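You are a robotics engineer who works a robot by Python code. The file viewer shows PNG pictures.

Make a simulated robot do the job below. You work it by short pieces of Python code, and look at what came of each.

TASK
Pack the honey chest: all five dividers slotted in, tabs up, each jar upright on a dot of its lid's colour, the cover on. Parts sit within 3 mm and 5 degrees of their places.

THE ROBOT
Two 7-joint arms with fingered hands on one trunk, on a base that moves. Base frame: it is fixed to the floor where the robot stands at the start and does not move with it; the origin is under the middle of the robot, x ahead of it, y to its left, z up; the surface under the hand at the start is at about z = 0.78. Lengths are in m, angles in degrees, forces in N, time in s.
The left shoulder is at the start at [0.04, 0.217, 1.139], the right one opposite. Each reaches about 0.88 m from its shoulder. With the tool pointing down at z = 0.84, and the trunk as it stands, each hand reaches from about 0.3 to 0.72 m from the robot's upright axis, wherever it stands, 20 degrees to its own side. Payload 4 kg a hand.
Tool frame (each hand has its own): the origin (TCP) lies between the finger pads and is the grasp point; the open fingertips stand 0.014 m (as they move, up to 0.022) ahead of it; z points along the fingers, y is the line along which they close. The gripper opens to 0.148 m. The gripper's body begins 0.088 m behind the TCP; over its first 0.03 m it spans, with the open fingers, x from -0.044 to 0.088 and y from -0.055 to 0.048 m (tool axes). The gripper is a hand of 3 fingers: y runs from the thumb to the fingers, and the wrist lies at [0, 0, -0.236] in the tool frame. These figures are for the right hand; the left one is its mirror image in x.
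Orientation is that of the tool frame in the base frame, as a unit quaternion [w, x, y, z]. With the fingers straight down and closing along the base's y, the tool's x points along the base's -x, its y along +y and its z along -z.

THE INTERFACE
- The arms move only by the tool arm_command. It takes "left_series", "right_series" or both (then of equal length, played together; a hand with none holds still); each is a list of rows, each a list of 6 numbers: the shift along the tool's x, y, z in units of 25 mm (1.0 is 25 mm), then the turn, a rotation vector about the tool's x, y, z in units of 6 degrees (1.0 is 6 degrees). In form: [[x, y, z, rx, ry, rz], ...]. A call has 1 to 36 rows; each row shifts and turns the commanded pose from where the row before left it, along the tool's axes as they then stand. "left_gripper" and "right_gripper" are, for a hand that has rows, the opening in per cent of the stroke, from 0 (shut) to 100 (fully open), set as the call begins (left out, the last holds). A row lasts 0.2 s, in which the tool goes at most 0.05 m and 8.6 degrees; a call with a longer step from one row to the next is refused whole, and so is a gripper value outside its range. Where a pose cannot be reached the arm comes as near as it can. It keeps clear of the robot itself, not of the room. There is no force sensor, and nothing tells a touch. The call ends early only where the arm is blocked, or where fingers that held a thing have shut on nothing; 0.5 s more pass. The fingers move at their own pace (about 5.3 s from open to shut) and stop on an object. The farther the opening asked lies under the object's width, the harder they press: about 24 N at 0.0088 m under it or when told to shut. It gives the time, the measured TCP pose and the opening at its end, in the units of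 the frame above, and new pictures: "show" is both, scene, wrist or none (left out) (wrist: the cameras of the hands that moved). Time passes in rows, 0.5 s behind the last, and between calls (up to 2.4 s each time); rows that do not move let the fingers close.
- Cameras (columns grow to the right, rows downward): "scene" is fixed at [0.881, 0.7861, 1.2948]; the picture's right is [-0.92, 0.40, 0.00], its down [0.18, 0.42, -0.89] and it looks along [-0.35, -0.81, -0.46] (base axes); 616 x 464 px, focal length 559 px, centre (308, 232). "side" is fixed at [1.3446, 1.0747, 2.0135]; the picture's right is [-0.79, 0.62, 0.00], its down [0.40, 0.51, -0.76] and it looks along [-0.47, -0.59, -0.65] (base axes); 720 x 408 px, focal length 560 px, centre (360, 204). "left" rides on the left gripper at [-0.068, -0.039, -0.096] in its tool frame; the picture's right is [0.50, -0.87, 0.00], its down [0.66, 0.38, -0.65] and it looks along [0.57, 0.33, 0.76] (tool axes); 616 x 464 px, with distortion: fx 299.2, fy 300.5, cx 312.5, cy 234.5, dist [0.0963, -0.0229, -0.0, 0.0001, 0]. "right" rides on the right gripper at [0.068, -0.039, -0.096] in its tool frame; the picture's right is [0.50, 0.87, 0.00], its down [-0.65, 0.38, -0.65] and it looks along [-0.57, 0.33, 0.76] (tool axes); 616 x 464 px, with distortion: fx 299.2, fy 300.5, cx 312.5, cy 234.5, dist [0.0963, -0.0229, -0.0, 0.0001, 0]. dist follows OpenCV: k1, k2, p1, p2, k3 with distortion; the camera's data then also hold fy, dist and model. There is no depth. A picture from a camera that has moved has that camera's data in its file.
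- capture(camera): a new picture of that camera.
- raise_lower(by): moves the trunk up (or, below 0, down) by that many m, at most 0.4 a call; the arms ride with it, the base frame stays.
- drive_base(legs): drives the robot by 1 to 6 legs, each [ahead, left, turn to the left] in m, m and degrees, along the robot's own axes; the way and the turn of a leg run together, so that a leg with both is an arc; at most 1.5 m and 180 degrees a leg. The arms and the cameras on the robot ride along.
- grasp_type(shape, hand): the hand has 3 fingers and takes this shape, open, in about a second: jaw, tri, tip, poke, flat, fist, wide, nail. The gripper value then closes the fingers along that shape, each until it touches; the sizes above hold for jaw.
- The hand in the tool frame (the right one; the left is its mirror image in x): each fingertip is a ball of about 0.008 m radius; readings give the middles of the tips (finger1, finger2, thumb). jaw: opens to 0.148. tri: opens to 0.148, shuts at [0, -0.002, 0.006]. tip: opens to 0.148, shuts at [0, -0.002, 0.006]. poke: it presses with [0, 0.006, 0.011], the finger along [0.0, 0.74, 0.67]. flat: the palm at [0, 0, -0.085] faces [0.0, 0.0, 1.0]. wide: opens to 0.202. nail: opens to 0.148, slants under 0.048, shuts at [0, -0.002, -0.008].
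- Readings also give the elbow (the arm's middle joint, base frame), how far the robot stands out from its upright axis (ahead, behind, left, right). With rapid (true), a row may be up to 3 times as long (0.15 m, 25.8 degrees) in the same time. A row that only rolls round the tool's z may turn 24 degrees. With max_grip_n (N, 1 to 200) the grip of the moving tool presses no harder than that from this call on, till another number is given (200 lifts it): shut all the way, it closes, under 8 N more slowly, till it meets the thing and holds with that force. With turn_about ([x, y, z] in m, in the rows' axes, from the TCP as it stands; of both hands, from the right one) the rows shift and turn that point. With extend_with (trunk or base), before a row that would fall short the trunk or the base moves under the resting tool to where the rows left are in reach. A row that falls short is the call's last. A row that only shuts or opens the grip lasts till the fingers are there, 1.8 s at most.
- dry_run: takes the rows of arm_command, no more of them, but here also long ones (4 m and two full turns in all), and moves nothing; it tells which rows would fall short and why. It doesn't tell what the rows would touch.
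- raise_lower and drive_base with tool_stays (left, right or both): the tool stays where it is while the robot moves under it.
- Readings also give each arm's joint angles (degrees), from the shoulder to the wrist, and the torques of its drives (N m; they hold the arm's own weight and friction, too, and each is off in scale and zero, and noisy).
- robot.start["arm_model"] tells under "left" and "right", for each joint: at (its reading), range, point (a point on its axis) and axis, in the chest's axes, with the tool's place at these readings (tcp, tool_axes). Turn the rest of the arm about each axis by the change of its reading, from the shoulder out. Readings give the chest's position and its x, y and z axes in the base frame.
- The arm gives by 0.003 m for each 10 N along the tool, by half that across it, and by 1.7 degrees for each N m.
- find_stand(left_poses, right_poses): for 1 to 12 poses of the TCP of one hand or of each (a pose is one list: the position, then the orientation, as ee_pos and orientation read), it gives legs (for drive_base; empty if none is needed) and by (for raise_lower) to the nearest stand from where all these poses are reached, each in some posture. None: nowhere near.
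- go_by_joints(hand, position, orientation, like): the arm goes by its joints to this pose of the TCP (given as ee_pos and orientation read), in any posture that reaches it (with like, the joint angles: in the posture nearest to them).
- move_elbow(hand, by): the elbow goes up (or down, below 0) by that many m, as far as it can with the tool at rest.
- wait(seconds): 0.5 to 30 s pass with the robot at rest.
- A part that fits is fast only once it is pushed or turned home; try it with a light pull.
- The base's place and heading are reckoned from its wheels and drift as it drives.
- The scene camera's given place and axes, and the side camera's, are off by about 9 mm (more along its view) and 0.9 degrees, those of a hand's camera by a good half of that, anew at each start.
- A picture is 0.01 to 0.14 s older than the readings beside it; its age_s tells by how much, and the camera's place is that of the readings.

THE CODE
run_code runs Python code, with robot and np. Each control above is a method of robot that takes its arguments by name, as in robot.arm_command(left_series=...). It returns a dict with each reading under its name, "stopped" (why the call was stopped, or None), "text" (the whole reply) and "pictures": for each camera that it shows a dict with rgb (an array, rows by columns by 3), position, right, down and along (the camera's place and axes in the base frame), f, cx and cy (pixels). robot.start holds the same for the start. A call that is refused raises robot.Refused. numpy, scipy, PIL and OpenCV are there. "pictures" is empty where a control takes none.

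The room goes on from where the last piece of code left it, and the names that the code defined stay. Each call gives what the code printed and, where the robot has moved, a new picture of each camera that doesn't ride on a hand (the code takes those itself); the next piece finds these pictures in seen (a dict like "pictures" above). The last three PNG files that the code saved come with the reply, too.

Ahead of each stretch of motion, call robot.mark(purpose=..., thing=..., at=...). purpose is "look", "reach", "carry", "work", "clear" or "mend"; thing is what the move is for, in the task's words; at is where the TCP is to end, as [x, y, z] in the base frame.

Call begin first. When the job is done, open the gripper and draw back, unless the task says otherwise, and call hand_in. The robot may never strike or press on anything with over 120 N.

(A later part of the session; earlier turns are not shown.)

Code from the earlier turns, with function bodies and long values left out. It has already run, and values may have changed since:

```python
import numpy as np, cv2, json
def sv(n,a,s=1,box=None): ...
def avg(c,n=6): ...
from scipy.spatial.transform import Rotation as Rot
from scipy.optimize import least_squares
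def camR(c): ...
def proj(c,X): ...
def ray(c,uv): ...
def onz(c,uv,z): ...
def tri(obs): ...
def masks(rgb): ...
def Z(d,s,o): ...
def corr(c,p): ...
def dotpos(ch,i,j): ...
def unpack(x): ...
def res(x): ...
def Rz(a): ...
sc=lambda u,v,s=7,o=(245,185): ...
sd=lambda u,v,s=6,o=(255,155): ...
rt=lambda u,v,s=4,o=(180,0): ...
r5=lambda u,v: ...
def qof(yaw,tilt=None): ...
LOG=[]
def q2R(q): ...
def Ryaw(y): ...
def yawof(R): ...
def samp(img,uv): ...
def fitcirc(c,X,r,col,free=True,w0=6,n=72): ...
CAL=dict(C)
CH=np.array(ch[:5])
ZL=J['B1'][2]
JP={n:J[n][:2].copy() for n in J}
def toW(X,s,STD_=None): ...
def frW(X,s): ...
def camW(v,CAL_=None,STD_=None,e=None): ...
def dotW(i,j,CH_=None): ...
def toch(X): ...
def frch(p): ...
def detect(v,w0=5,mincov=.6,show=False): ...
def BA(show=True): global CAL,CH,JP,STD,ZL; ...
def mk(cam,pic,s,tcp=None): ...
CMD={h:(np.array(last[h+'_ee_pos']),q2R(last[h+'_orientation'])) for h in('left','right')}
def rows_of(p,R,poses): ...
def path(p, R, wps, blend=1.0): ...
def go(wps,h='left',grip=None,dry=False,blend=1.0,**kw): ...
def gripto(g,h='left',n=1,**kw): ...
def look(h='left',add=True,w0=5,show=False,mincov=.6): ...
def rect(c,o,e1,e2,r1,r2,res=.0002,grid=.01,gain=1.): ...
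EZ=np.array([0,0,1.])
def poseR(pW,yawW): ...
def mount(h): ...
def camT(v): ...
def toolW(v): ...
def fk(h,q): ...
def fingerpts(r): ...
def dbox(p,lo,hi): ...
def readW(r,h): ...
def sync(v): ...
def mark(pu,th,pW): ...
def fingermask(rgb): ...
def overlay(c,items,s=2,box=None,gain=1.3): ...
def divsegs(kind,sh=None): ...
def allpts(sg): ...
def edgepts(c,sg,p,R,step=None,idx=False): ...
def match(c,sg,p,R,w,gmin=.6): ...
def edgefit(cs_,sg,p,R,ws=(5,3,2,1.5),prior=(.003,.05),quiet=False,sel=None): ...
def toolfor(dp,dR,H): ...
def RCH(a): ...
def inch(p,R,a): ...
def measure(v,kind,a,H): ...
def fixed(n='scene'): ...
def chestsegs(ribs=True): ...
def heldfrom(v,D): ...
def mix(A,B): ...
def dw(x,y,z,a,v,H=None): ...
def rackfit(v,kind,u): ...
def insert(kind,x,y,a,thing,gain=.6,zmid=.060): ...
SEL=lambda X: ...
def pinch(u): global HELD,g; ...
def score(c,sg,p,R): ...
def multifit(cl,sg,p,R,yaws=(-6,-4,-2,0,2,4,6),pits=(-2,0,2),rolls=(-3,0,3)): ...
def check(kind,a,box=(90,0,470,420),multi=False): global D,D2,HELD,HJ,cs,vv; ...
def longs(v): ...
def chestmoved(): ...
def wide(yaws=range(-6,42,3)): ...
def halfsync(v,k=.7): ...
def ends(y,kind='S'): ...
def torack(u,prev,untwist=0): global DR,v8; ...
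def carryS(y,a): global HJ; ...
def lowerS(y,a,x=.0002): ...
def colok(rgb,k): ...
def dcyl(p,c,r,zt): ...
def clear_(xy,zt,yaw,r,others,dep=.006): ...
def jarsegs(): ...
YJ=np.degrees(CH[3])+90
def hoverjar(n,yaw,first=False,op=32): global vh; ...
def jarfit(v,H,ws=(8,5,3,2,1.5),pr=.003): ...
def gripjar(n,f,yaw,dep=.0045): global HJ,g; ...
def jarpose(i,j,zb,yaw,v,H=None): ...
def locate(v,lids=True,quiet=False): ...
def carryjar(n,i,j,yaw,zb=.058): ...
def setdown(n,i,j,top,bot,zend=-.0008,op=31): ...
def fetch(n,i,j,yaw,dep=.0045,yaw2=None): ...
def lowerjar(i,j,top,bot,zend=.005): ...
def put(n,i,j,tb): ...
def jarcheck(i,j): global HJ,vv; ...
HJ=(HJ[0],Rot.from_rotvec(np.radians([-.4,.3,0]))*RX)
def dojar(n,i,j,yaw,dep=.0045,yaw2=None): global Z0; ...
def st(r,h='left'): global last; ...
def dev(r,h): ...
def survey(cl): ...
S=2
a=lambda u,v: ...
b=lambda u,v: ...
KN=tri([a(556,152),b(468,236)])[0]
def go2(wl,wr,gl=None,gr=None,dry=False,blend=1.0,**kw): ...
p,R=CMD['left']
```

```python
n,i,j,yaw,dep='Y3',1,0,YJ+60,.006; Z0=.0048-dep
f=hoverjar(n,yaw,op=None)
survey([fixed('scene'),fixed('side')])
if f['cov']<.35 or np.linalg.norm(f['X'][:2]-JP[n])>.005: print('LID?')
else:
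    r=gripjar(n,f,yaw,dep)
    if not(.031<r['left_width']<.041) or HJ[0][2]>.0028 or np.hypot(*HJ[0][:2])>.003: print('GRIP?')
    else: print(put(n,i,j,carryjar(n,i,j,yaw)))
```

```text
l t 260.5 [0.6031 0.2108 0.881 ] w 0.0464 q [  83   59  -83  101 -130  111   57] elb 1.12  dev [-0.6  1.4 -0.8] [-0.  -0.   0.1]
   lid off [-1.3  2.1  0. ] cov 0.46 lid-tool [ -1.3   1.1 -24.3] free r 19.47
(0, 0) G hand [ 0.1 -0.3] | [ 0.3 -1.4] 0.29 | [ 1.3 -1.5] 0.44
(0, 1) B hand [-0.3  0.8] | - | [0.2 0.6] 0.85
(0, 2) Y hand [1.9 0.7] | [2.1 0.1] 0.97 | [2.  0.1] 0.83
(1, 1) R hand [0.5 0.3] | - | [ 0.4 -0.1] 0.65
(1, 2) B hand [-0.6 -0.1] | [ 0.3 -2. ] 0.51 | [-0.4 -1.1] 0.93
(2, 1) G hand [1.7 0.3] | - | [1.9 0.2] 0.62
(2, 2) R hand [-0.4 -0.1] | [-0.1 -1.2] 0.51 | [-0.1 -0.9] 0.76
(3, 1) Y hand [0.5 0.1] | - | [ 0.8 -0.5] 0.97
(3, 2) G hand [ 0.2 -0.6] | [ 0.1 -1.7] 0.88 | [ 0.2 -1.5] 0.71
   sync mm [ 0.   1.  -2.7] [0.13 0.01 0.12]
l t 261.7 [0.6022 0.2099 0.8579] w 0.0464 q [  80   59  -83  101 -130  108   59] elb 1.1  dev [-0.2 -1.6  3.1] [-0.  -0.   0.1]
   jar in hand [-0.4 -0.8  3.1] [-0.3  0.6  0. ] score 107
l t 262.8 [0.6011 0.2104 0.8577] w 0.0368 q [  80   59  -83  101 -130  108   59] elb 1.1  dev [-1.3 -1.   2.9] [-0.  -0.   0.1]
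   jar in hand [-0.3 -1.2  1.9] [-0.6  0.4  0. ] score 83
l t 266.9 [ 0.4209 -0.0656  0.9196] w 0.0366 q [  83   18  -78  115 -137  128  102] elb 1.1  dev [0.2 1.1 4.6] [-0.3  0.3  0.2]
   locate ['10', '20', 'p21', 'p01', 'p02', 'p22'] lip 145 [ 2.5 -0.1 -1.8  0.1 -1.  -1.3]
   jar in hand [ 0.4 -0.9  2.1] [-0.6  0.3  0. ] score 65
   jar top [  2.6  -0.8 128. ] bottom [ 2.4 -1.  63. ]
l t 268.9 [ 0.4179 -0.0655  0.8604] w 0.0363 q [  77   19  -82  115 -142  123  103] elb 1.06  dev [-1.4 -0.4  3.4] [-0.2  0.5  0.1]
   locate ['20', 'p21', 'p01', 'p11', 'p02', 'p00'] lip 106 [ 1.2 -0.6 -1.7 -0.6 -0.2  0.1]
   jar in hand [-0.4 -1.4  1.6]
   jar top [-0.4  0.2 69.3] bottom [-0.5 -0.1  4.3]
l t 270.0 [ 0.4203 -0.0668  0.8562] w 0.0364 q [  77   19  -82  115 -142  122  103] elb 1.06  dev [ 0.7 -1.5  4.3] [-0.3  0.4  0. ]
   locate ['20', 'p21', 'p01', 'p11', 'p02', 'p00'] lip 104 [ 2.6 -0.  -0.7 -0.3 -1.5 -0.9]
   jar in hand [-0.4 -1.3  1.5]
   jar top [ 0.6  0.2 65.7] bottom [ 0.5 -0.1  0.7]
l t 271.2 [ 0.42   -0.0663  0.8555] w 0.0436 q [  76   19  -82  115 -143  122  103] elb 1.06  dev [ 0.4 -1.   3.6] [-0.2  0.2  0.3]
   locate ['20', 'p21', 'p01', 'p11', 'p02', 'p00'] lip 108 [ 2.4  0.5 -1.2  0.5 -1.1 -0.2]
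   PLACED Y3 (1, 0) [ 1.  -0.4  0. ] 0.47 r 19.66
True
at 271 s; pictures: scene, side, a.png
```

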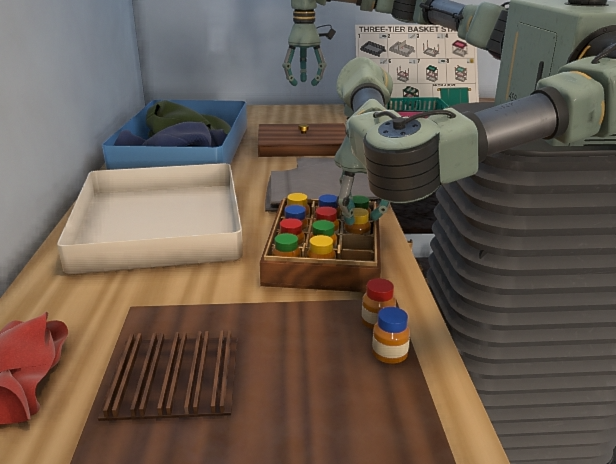

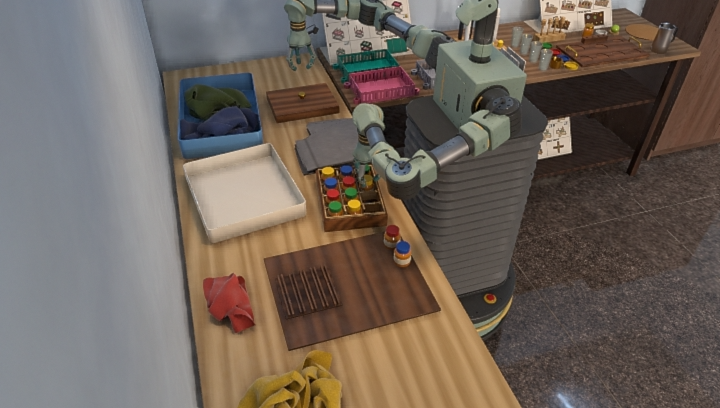

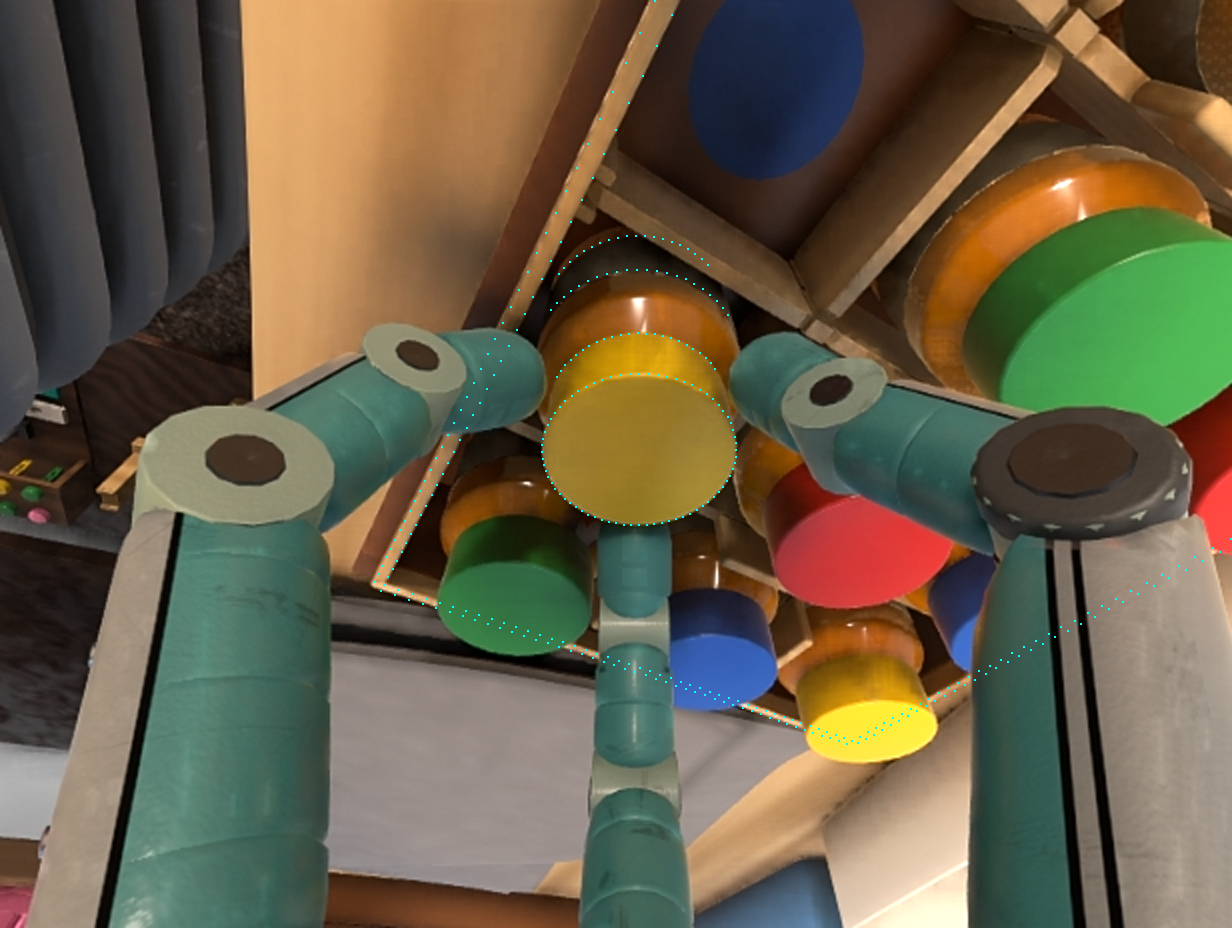

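```python
KEEP=[]
v=look(add=False); locate(v); KEEP.append(v)
print(dojar('B1',2,0,YJ+60,dep=.006))
v=look(add=False); locate(v); KEEP.append(v)
```

```text
locate ['20', 'p21', 'p01', 'p11', 'p02', 'p00', 'p10'] lip 109 [ 2.4  0.5 -1.2  0.5 -1.1 -0.3]
l t 274.5 [0.5275 0.2493 0.8859] w 0.044 q [  80   70  -80  119 -130  112   63] elb 1.11  dev [-2.   1.7  4.1] [0.1 0.1 0.1]
   lid off [0.2 2.2 0. ] cov 0.71 lid-tool [ -0.2   1.4 -29.9] free r 19.73
   sync mm [0.4 0.8 2.9] [0.04 0.1  0.2 ]
l t 276.0 [0.5283 0.2487 0.856 ] w 0.044 q [  75   70  -80  119 -131  108   65] elb 1.11  dev [-1.3 -1.1  1.2] [0.1 0.1 0.1]
   jar in hand [0.2 0.8 1. ] [ 0.5  0.1 -0. ] score 75
l t 277.0 [0.528  0.2488 0.8548] w 0.0339 q [  75   70  -81  119 -131  108   65] elb 1.1  dev [-1.6 -1.   0. ] [ 0.3  0.2 -0.4]
   jar in hand [0.4 0.8 0.9] [ 0.5 -0.1 -0. ] score 72
l t 280.6 [ 0.4485 -0.0127  0.9159] w 0.0337 q [  82   29  -77  119 -136  126   96] elb 1.1  dev [-2.3 -1.4  1.8] [-0.2  0.3 -0.1]
   locate ['30', 'p01', 'p11', 'p31', 'p02', 'p12', 'p32', 'p00', 'p10'] lip 194 [ 1.8 -0.7 -0.9  0.7 -0.6 -0.7]
   jar in hand [0.4 0.8 1. ] [ 0.2 -0.1 -0. ] score 65
   jar top [  0.7  -0.6 124.5] bottom [ 0.6 -1.  59.5]
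l t 282.4 [ 0.4489 -0.013   0.8605] w 0.0337 q [  76   29  -80  118 -140  121   97] elb 1.06  dev [-1.7 -2.5  0.9] [-0.1  0.2 -0.4]
   locate ['30', 'p21', 'p01', 'p11', 'p31', 'p02', 'p12', 'p00', 'p10'] lip 152 [ 0.5 -0.6 -0.7 -0.7  0.2 -0.4]
   jar in hand [-0.8  0.  -0.8]
   jar top [ 0.7 -0.1 71.7] bottom [ 0.5 -0.5  6.7]
l t 283.4 [ 0.4503 -0.0102  0.8544] w 0.0341 q [  76   29  -80  118 -141  120   97] elb 1.06  dev [ 0.  -0.2  2.4] [-0.1  0.2 -0.3]
   locate ['30', 'p21', 'p01', 'p11', 'p31', 'p02', 'p12', 'p00', 'p10'] lip 149 [ 1.1 -0.  -0.5  0.4  0.3 -1.8]
   jar in hand [-0.7  0.1 -0.9]
   jar top [ 0.8  0.1 65.4] bottom [ 0.6 -0.4  0.4]
l t 284.4 [ 0.4496 -0.0121  0.8527] w 0.0451 q [  75   29  -81  118 -141  120   97] elb 1.06  dev [-0.7 -2.1  0.7] [-0.1  0.2 -0.3]
   locate ['p21', 'p01', 'p11', 'p31', 'p02', 'p12', 'p00', 'p10'] lip 165 [ 2.6 -0.2 -1.6 -0.2 -0.5 -1.4]
   PLACED B1 (2, 0) [ 0.9 -0.6  0. ] 0.54 r 19.97
True
   locate ['p21', 'p01', 'p11', 'p31', 'p02', 'p12', 'p00', 'p10', 'p20'] lip 163 [ 2.6 -0.2 -1.6 -0.2 -0.5 -1.4]
at 284 s; pictures: scene, side, a.png
```

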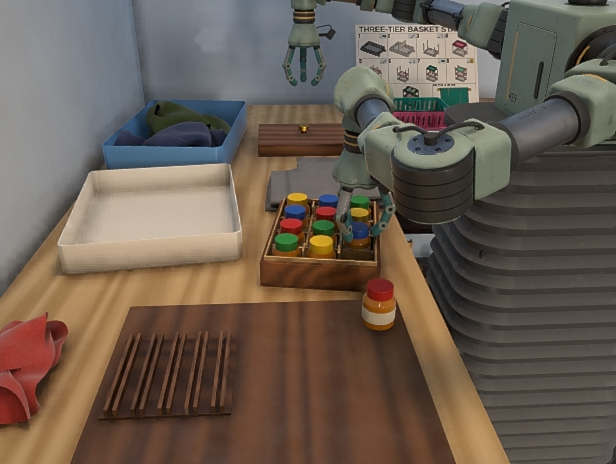

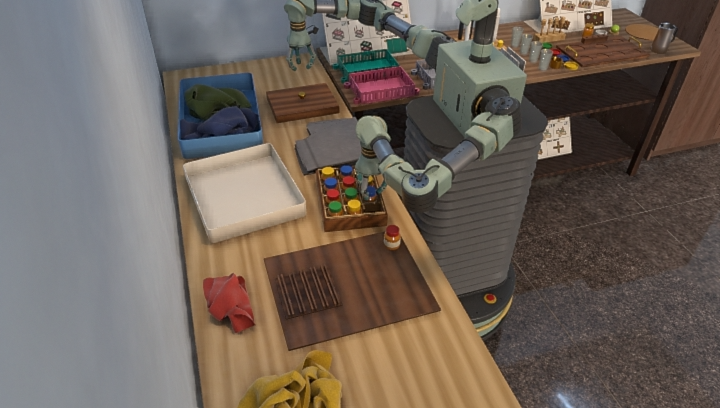

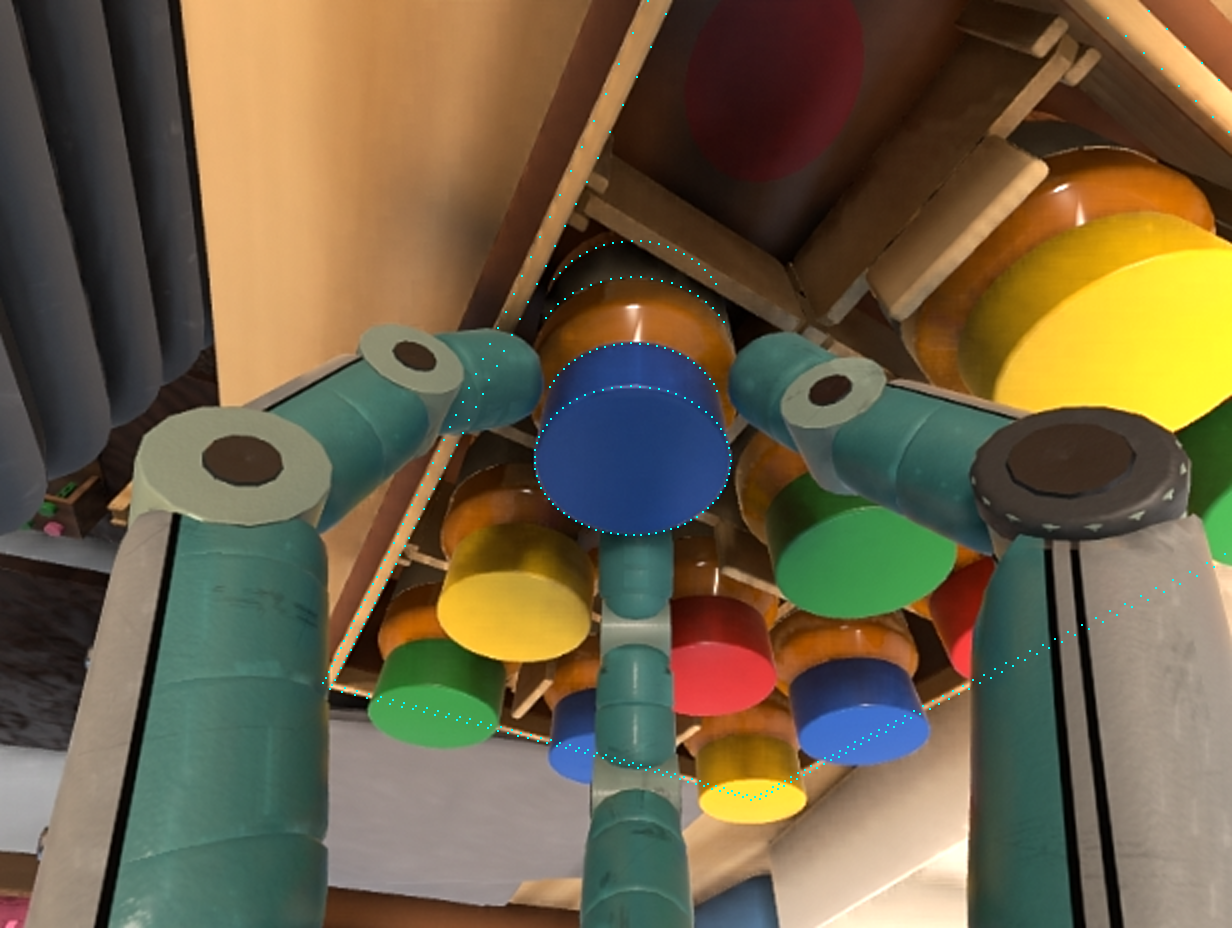

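```python
print(dojar('R1',3,0,YJ+62,dep=.006))
v=look(add=False); locate(v); KEEP.append(v)
```

```text
l t 287.2 [0.5089 0.1742 0.8836] w 0.0454 q [  78   60  -78  123 -133  116   77] elb 1.1  dev [-0.2 -1.   1.8] [-0.2  0.1 -0.2]
   lid off [-1.4  2.5  0. ] cov 0.68 lid-tool [ -1.1   3.  -28.3] free r 19.66
   sync mm [-0.3 -0.6  1.3] [-0.15  0.19 -0.21]
l t 288.5 [0.5083 0.1777 0.8537] w 0.0454 q [  74   60  -79  123 -134  112   78] elb 1.09  dev [ 0.7  0.  -1.1] [-0.2  0.1 -0.3]
   jar in hand [0.8 1.3 0.3] [0.1 0.3 0. ] score 99
l t 289.8 [0.5081 0.1779 0.8532] w 0.0351 q [  74   60  -79  123 -134  112   78] elb 1.09  dev [ 0.5  0.2 -1.6] [-0.2  0.1 -0.3]
   jar in hand [ 1.4  1.  -0.9] [ 0.1 -0.1 -0. ] score 83
l t 292.6 [0.4778 0.0435 0.9112] w 0.0351 q [  82   38  -77  120 -135  124   91] elb 1.1  dev [-1.2  0.  -1. ] [-0.   0.1 -0.3]
   locate ['p21', 'p01', 'p11', 'p12', 'p22', 'p00', 'p10', 'p20'] lip 233 [ 1.1  0.8 -0.2  0.2 -1.7 -1.2]
   jar in hand [ 1.5  1.3 -1.1] [ 0.5 -0.3 -0. ] score 85
   jar top [  0.5  -0.8 123.5] bottom [ 0.3 -0.4 58.5]
l t 294.5 [0.4791 0.0431 0.8574] w 0.0351 q [  76   38  -80  120 -139  119   92] elb 1.07  dev [ 0.2 -1.  -1.3] [-0.   0.1 -0.2]
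   locate ['p21', 'p01', 'p11', 'p31', 'p12', 'p22', 'p00', 'p10', 'p20'] lip 162 [ 1.9 -0.9  0.8 -0.8 -0.9 -0.6]
   jar in hand [ 0.7  1.1 -2.3]
   jar top [ 1.5 -1.  70. ] bottom [ 1.3 -0.5  5. ]
l t 295.5 [0.4774 0.0439 0.8534] w 0.0351 q [  75   38  -80  120 -140  118   93] elb 1.06  dev [-0.8 -1.3  0.5] [-0.   0.1 -0.2]
   locate ['p21', 'p01', 'p11', 'p31', 'p12', 'p22', 'p00', 'p10', 'p20'] lip 172 [ 1.3 -0.3 -0.3 -1.  -0.3 -0.2]
   jar in hand [ 0.8  1.2 -2.3]
   jar top [-0.6 -0.7 65.4] bottom [-0.8 -0.2  0.4]
l t 296.7 [0.4774 0.0439 0.8532] w 0.0455 q [  75   38  -80  120 -140  118   93] elb 1.06  dev [-0.8 -1.3  0.3] [-0.   0.1 -0.2]
   locate ['p21', 'p01', 'p11', 'p31', 'p12', 'p22', 'p00', 'p10', 'p20'] lip 182 [ 1.6 -0.4 -0.6 -1.4 -0.6  0.2]
   PLACED R1 (3, 0) [-0.5 -0.4  0. ] 0.57 r 19.7
True
   locate ['p21', 'p01', 'p11', 'p31', 'p12', 'p22', 'p00', 'p10', 'p20', 'p30'] lip 184 [ 1.6 -0.4 -0.6 -1.4 -0.6  0.2]
at 297 s; pictures: scene, side, a.png
```

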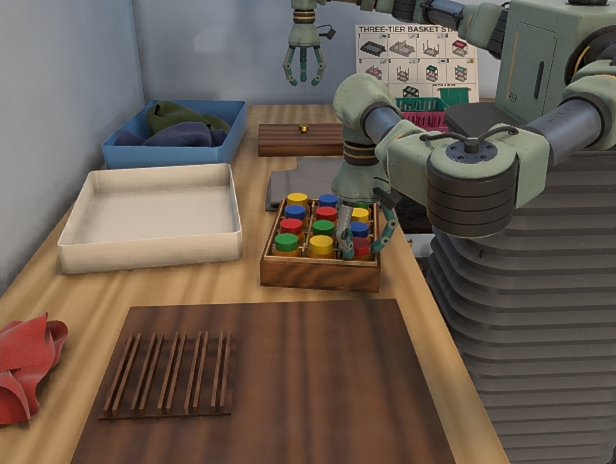

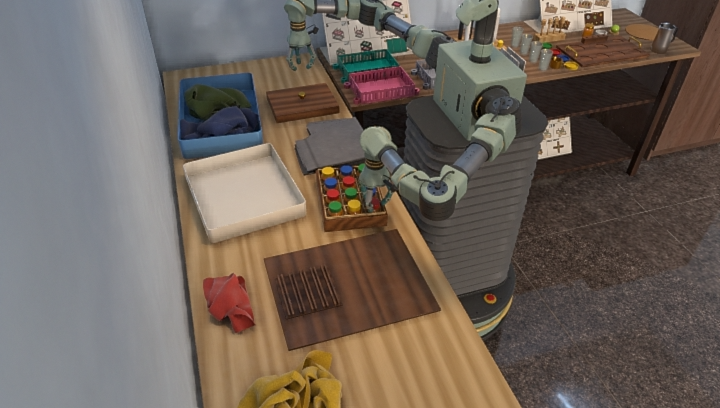

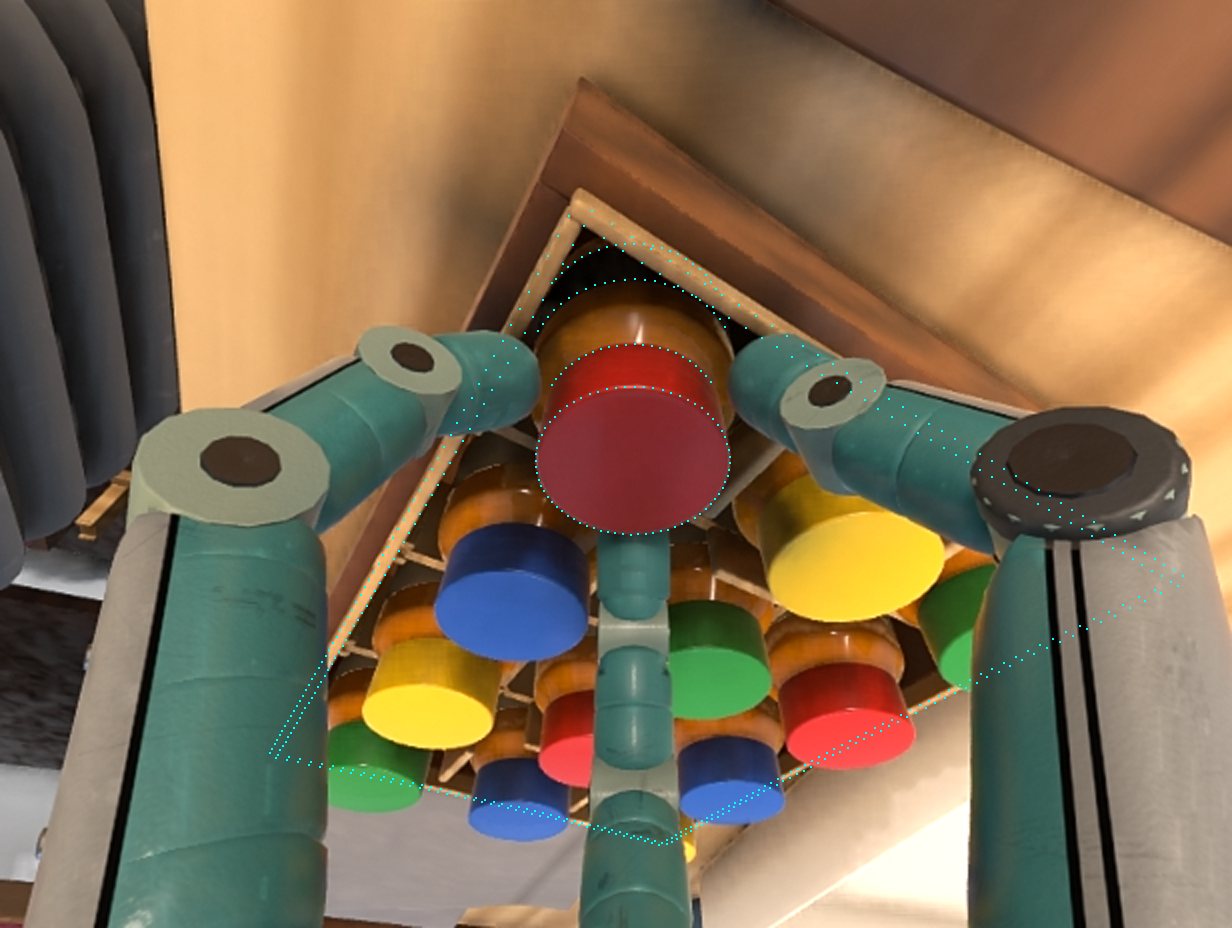

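```python
cs=fixed('scene'); cd=fixed('side')
sv('a.png',cs['rgb'],10,(250,110,360,165)); sv('b.png',cd['rgb'],12,(260,78,348,128))
```

```text
at 297 s; pictures: a.png, b.png
```

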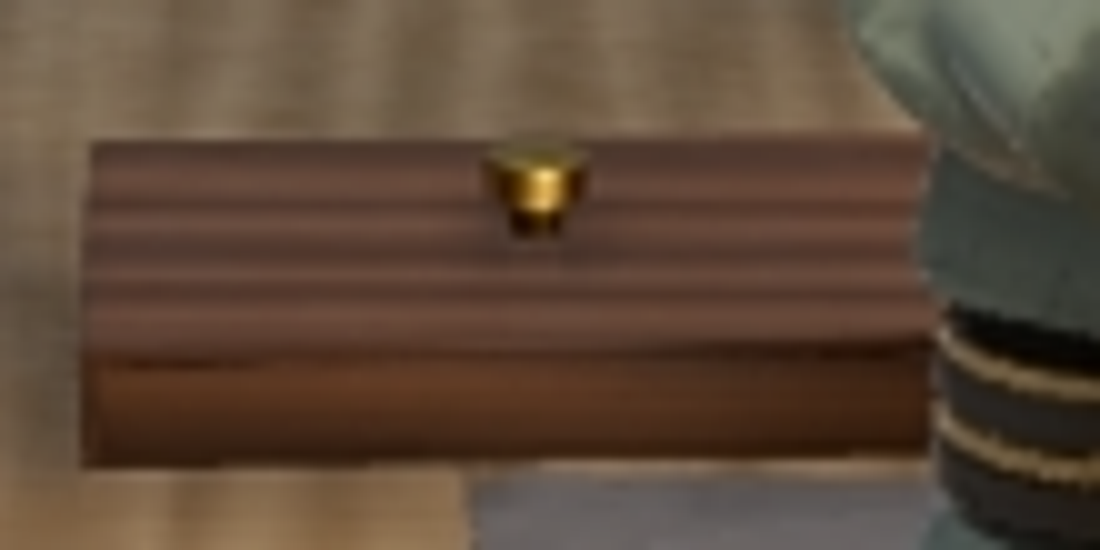

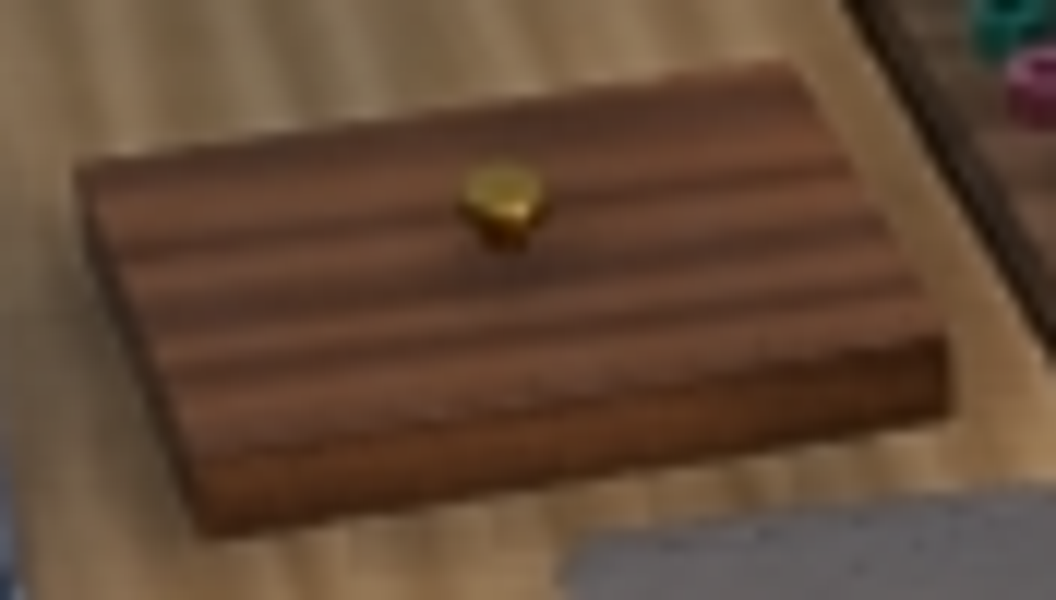

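```python
print(CAL)
def boxsegs(a,b,h,bottom=True):
    X,Y,Z=np.eye(3); sg=[]
    for s in(-1,1):
        for z,nz in((0,Z),(-h,-Z))[:2 if bottom else 1]:
            sg.append(([s*a,-b,z],[s*a,b,z],nz,s*X,60)); sg.append(([-a,s*b,z],[a,s*b,z],nz,s*Y,45))
        for t in(-1,1): sg.append(([s*a,t*b,-h],[s*a,t*b,0],s*X,t*Y,14))
    return sg
def lookr():
    v=mk('right',avg('right',4),S,last['right_ee_pos']); v['r']=LOG[-1]; v['cmd']=CMD['right']; return v
vr0=lookr(); cr=camW(vr0); print(toolW(vr0)[0],CMD['right'][0])
cn=onz(cr,np.array([[290/2,340/2],[660/2,495/2]]),.816); kk=onz(cr,np.array([[617/2,218/2]]),.841); print(cn,np.linalg.norm(cn[0]-cn[1]),kk)
CV=boxsegs(.1005,.131,.033); RC0=Rot.from_euler('z',-18.9-90,degrees=True); pc0=np.r_[KN[:2],.816]
for nm,cl in(('right',[cr]),('fixed',[cs,cd])):
    p_,R_=edgefit(cl,CV,pc0,RC0,ws=(8,5,3,2,1.5),prior=(.005,.005)); print(nm,p_,R_.as_euler('zyx',degrees=True))
sv('a.png',overlay(cr,[(CV,pc0,RC0)],2))
p,R=CMD['left']; PK=frch([-.195,.20,.915])
go([(p+EZ*.03,R,.015),(PK,Ryaw(143),.035)],dry=True)
```

```text
{'scene': array([-0.0065, -0.0083,  0.0043,  0.0091,  0.0002, -0.0077]), 'side': array([-0.0012, -0.0012,  0.0018, -0.0024,  0.001 , -0.0148]), 'left': array([-0.0021, -0.0009, -0.0005, -0.0012, -0.0018, -0.006 ]), 'right': array([-0.0012, -0.0012,  0.0003, -0.0073, -0.0023, -0.0027])}
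[ 0.269  -0.6801  0.9728] [ 0.2721 -0.6827  0.9709]
[[ 0.358  -0.8227  0.816 ]
 [ 0.4252 -0.6339  0.816 ]] 0.20042186126343448 [[ 0.2681 -0.6849  0.841 ]]
   edgefit n 108 med 0.08
right [ 0.269  -0.685   0.8173] [-109.525     0.0647    0.1056]
   edgefit n 606 med 0.16
fixed [ 0.2718 -0.6843  0.8153] [-109.3063   -0.0859   -0.187 ]
9 every row is in reach
left fingertips at the last pose, as now bent (base frame): [[0.381, 0.203, 0.908], [0.423, 0.172, 0.909], [0.429, 0.225, 0.908]]
at 297 s; pictures: scene, side, a.png
```

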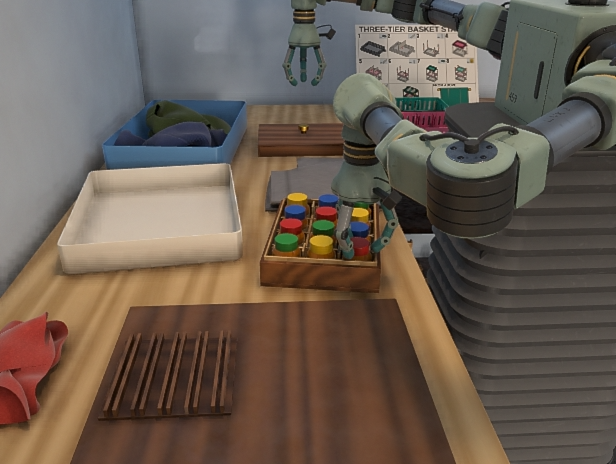

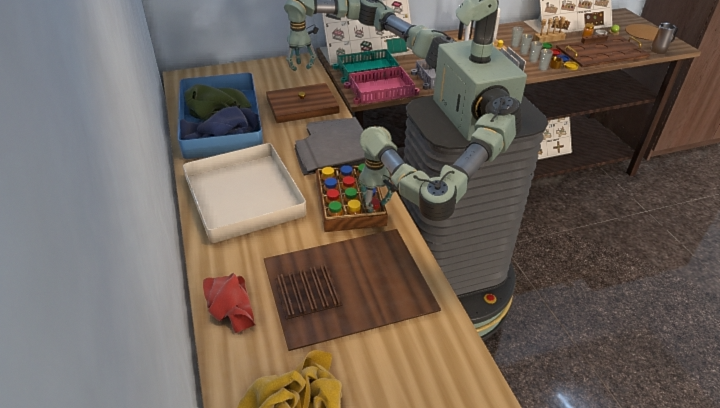

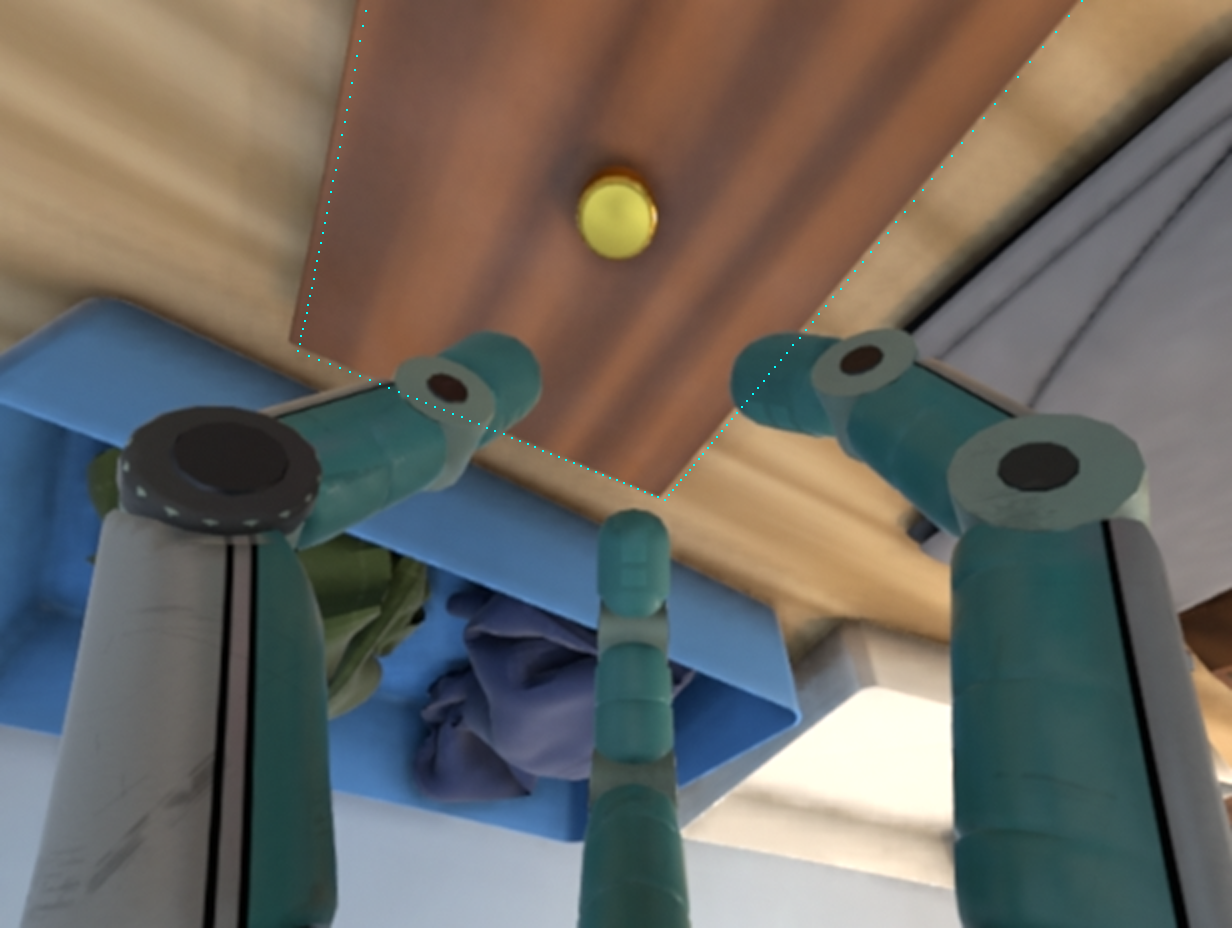

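```python
p,R=CMD['left']
mark('clear','red jar',PK)
go([(p+EZ*.03,R,.016)],blend=.7)
sync(vr0); K1=np.array([.2695,-.6848,.841])
mark('reach','cover',K1)
go2([(PK,Ryaw(143),.025)],[(K1+EZ*.028,Ryaw(-20),.02)],gl=100,gr=28)
vr1=lookr(); cr=camW(vr1); print(toolW(vr1)[0])
sv('a.png',overlay(cr,[(CV,np.array([.269,-.685,.817]),Rot.from_euler('z',-109.5,degrees=True))],2))
cs=fixed('scene'); cd=fixed('side'); survey([cs,cd])
sv('b.png',avg('left',4)['rgb'],2)
```

```text
l t 298.1 [0.4769 0.0444 0.8822] w 0.0454 q [  79   39  -79  120 -137  121   92] elb 1.09  dev [-1.3 -0.8 -0.7] [-0.   0.1 -0.2]
   sync mm [-3.2  2.6  1.9] deg [ 0.15 -0.05 -0.16]
9 8
l t 300.3 [0.4114 0.2013 0.914 ] w 0.147 q [  74   66  -67  144 -130  124  107] elb 1.1  dev [-0.2  0.6 -1. ] [-0.1  0.   0.2]
r t 300.3 [ 0.2814 -0.686   0.8675] w 0.0407 q [  90   69  -97   64 -118  101   54] elb 1.13  dev [-0.1  0.7 -1.5] [ 0.2 -0.2 -0.3]
[ 0.27   -0.6853  0.8678]
(0, 0) G hand [ 0.1 -0.3] | [ 0.2 -0.8] 0.78 | [ 0.2 -0.7] 0.75
(0, 1) B hand [-0.3  0.8] | [0.1 0.8] 0.90 | [0.1 0.7] 0.92
(0, 2) Y hand [1.9 0.7] | [2.  0.1] 0.96 | [2.1 0.2] 0.83
(1, 0) Y hand [ 1.  -0.4] | [ 1.3 -1.4] 0.76 | [ 1.2 -0.9] 0.94
(1, 1) R hand [0.5 0.3] | [ 0.5 -0.6] 0.83 | [ 0.3 -0.2] 0.67
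(1, 2) B hand [-0.6 -0.1] | [-0.6 -1.4] 0.62 | [-0.4 -1.1] 0.92
(2, 0) B hand [ 0.9 -0.6] | [ 1.  -1.4] 0.81 | [ 0.6 -1.1] 0.67
(2, 1) G hand [1.7 0.3] | [ 1.8 -0.7] 0.62 | [ 1.7 -0.3] 0.68
(2, 2) R hand [-0.4 -0.1] | [-0.5 -1.2] 0.75 | [ 0.  -0.9] 0.78
(3, 0) R hand [-0.5 -0.4] | [-0.2 -1.7] 0.71 | [-0.6 -0.5] 0.65
(3, 1) Y hand [0.5 0.1] | [ 0.6 -0.7] 0.81 | [ 0.7 -0.5] 0.94
(3, 2) G hand [ 0.2 -0.6] | [ 0.  -1.7] 0.85 | [ 0.2 -1.2] 0.71
at 300 s; pictures: scene, side, a.png, b.png
```

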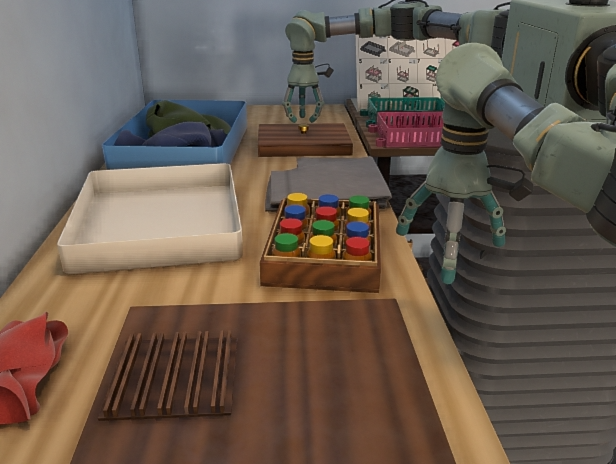

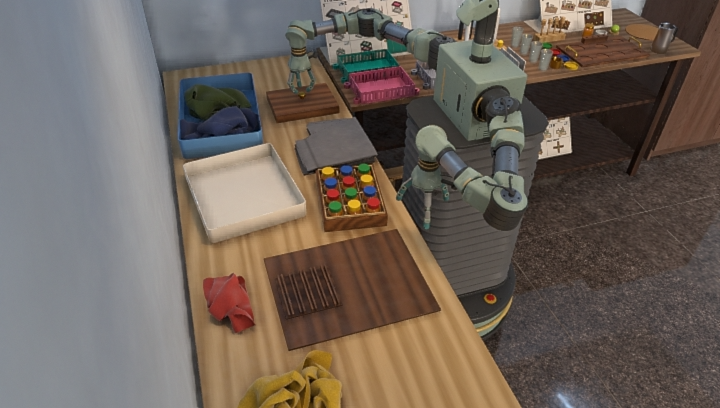

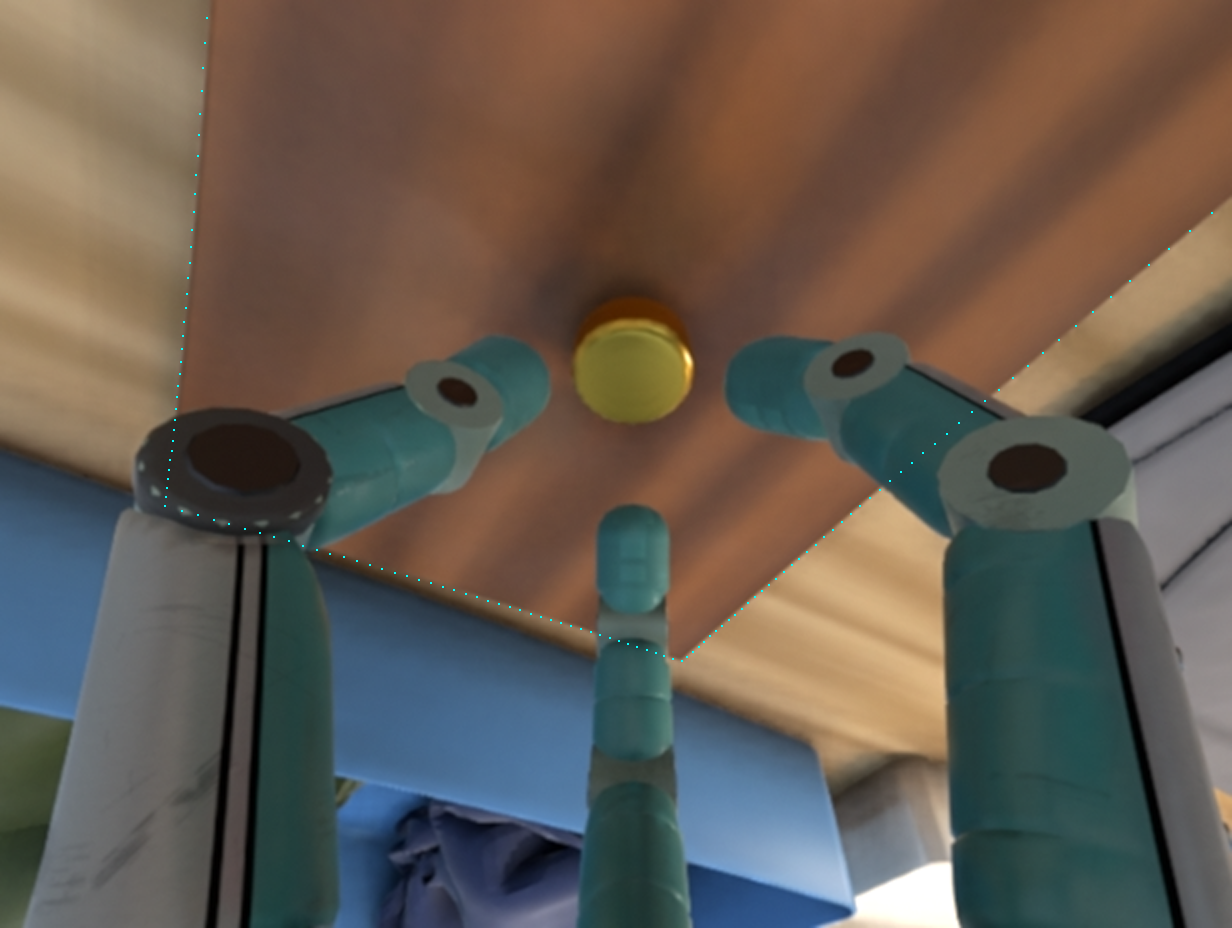

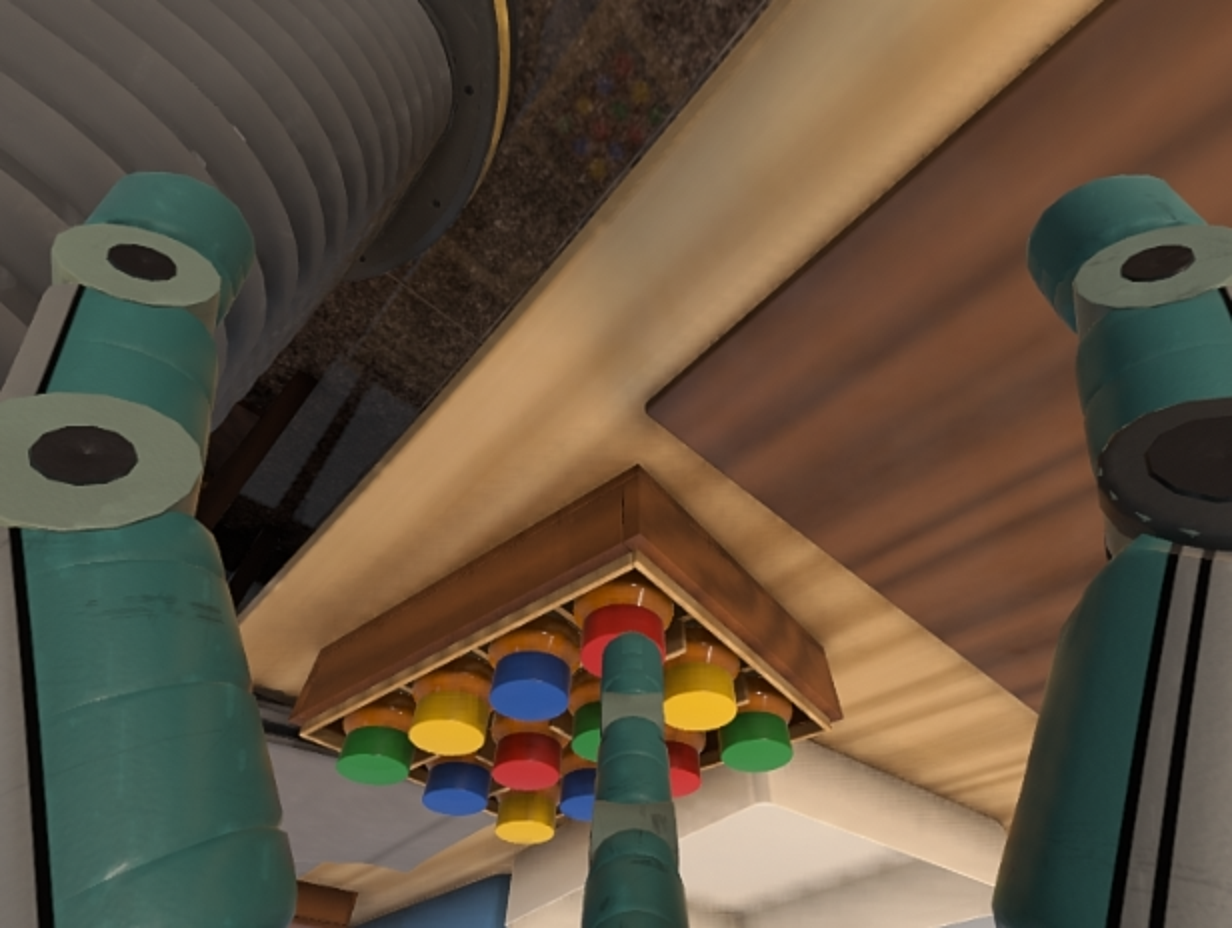

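```python
vl=look(add=False); locate(vl); cl=camW(vl)
def dimfit(cams,mkseg,d0,p,R,ws=(5,3,2,1.5),prior=(.003,.01),dprior=.003,sel=None):
    d0=np.array(d0,float); p0,R0=np.array(p,float),R; x=np.zeros(6+len(d0))
    pose=lambda x:(p0+R0.apply(x[:3]),R0*Rot.from_rotvec(x[3:6]))
    for w in ws:
        p,R=pose(x); sg=mkseg(*(d0+x[6:])); A=allpts(sg); M=[(c,)+match(c,sg,p,R,w if 'dist' in c else min(w,2.5)) for c in cams]
        if sel is not None: M=[(c,ix[k],q[k],N[k]) for c,ix,q,N in M for k in [sel(c,A[ix])]]
        def f(x):
            p,R=pose(x); A=allpts(mkseg(*(d0+x[6:]))); d=np.concatenate([((proj(c,p+R.apply(A[ix]))-q)*N).sum(1) for c,ix,q,N in M if len(ix)]); k=w/5
            return np.r_[np.sign(d)*k*np.sqrt(np.log1p((d/k)**2))/.5,x[:3]/prior[0],x[3:6]/prior[1],x[6:]/dprior]
        o=least_squares(f,x,x_scale=.001); x=o.x
    print('   dimfit n',[len(m[1]) for m in M],'med',round(np.median(np.abs(o.fun[:-len(x)]))*.5,2),'dims',np.round((d0+x[6:])*1000,1),'pose',np.round(x[:3]*1000,1),np.round(np.degrees(x[3:6]),2))
    return pose(x)+(d0+x[6:],)
near=lambda c,X:(X[:,1]>.125)|(X[:,0]<-.095)|(('dist' not in c)&(X[:,0]>.095))
for cams in ([cl],[cs,cd],[cl,cs,cd]):
    pb,Rb,db=dimfit(cams,boxsegs,[.1005,.131,.045],np.r_[CH[:2],.829],RCH(0),prior=(np.array([.0001,.0001,.003]),.0005),sel=near)
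sv('a.png',overlay(cl,[(boxsegs(*db),pb,Rb),(chestsegs(False),CH[:3],RCH(0))],4,(135,220,435,430)))
sv('b.png',cs['rgb'],9,(252,186,390,298))
cr=camW(vr1)
p_,R_=edgefit([cr],CV,np.array([.269,-.685,.817]),Rot.from_euler('z',-109.5,degrees=True),ws=(5,3,2,1.5),prior=(.005,.005)); print(p_,R_.as_euler('zyx',degrees=True))
sv('c.png',np.hstack([rect(camW(v),[.269,-.685,.841],[1,0,0],[0,1,0],(-.03,.03),(-.03,.03),.0001,.005,1.3) for v in (vr0,vr1)]))
```

```text
locate ['p21', 'p01', 'p11', 'p31', 'p02', 'p12', 'p22', 'p32', 'p00', 'p10', 'p20', 'p30'] lip 321 [ 1.5 -0.3 -0.   0.2 -1.4 -0.2]
   dimfit n [256] med 0.1 dims [101.3 131.6  46.7] pose [ 0.   0.  -1.2] [0.   0.01 0.02]
   dimfit n [242, 316] med 0.22 dims [100.7 127.8  52. ] pose [-0.1 -0.   2.3] [0.   0.02 0.  ]
   dimfit n [256, 241, 316] med 0.19 dims [101.3 131.6  46.4] pose [ 0.   0.  -1.2] [0.01 0.01 0.01]
   edgefit n 92 med 0.07
[ 0.269  -0.6847  0.8165] [-109.6542    0.1235   -0.063 ]
at 300 s; pictures: a.png, b.png, c.png
```

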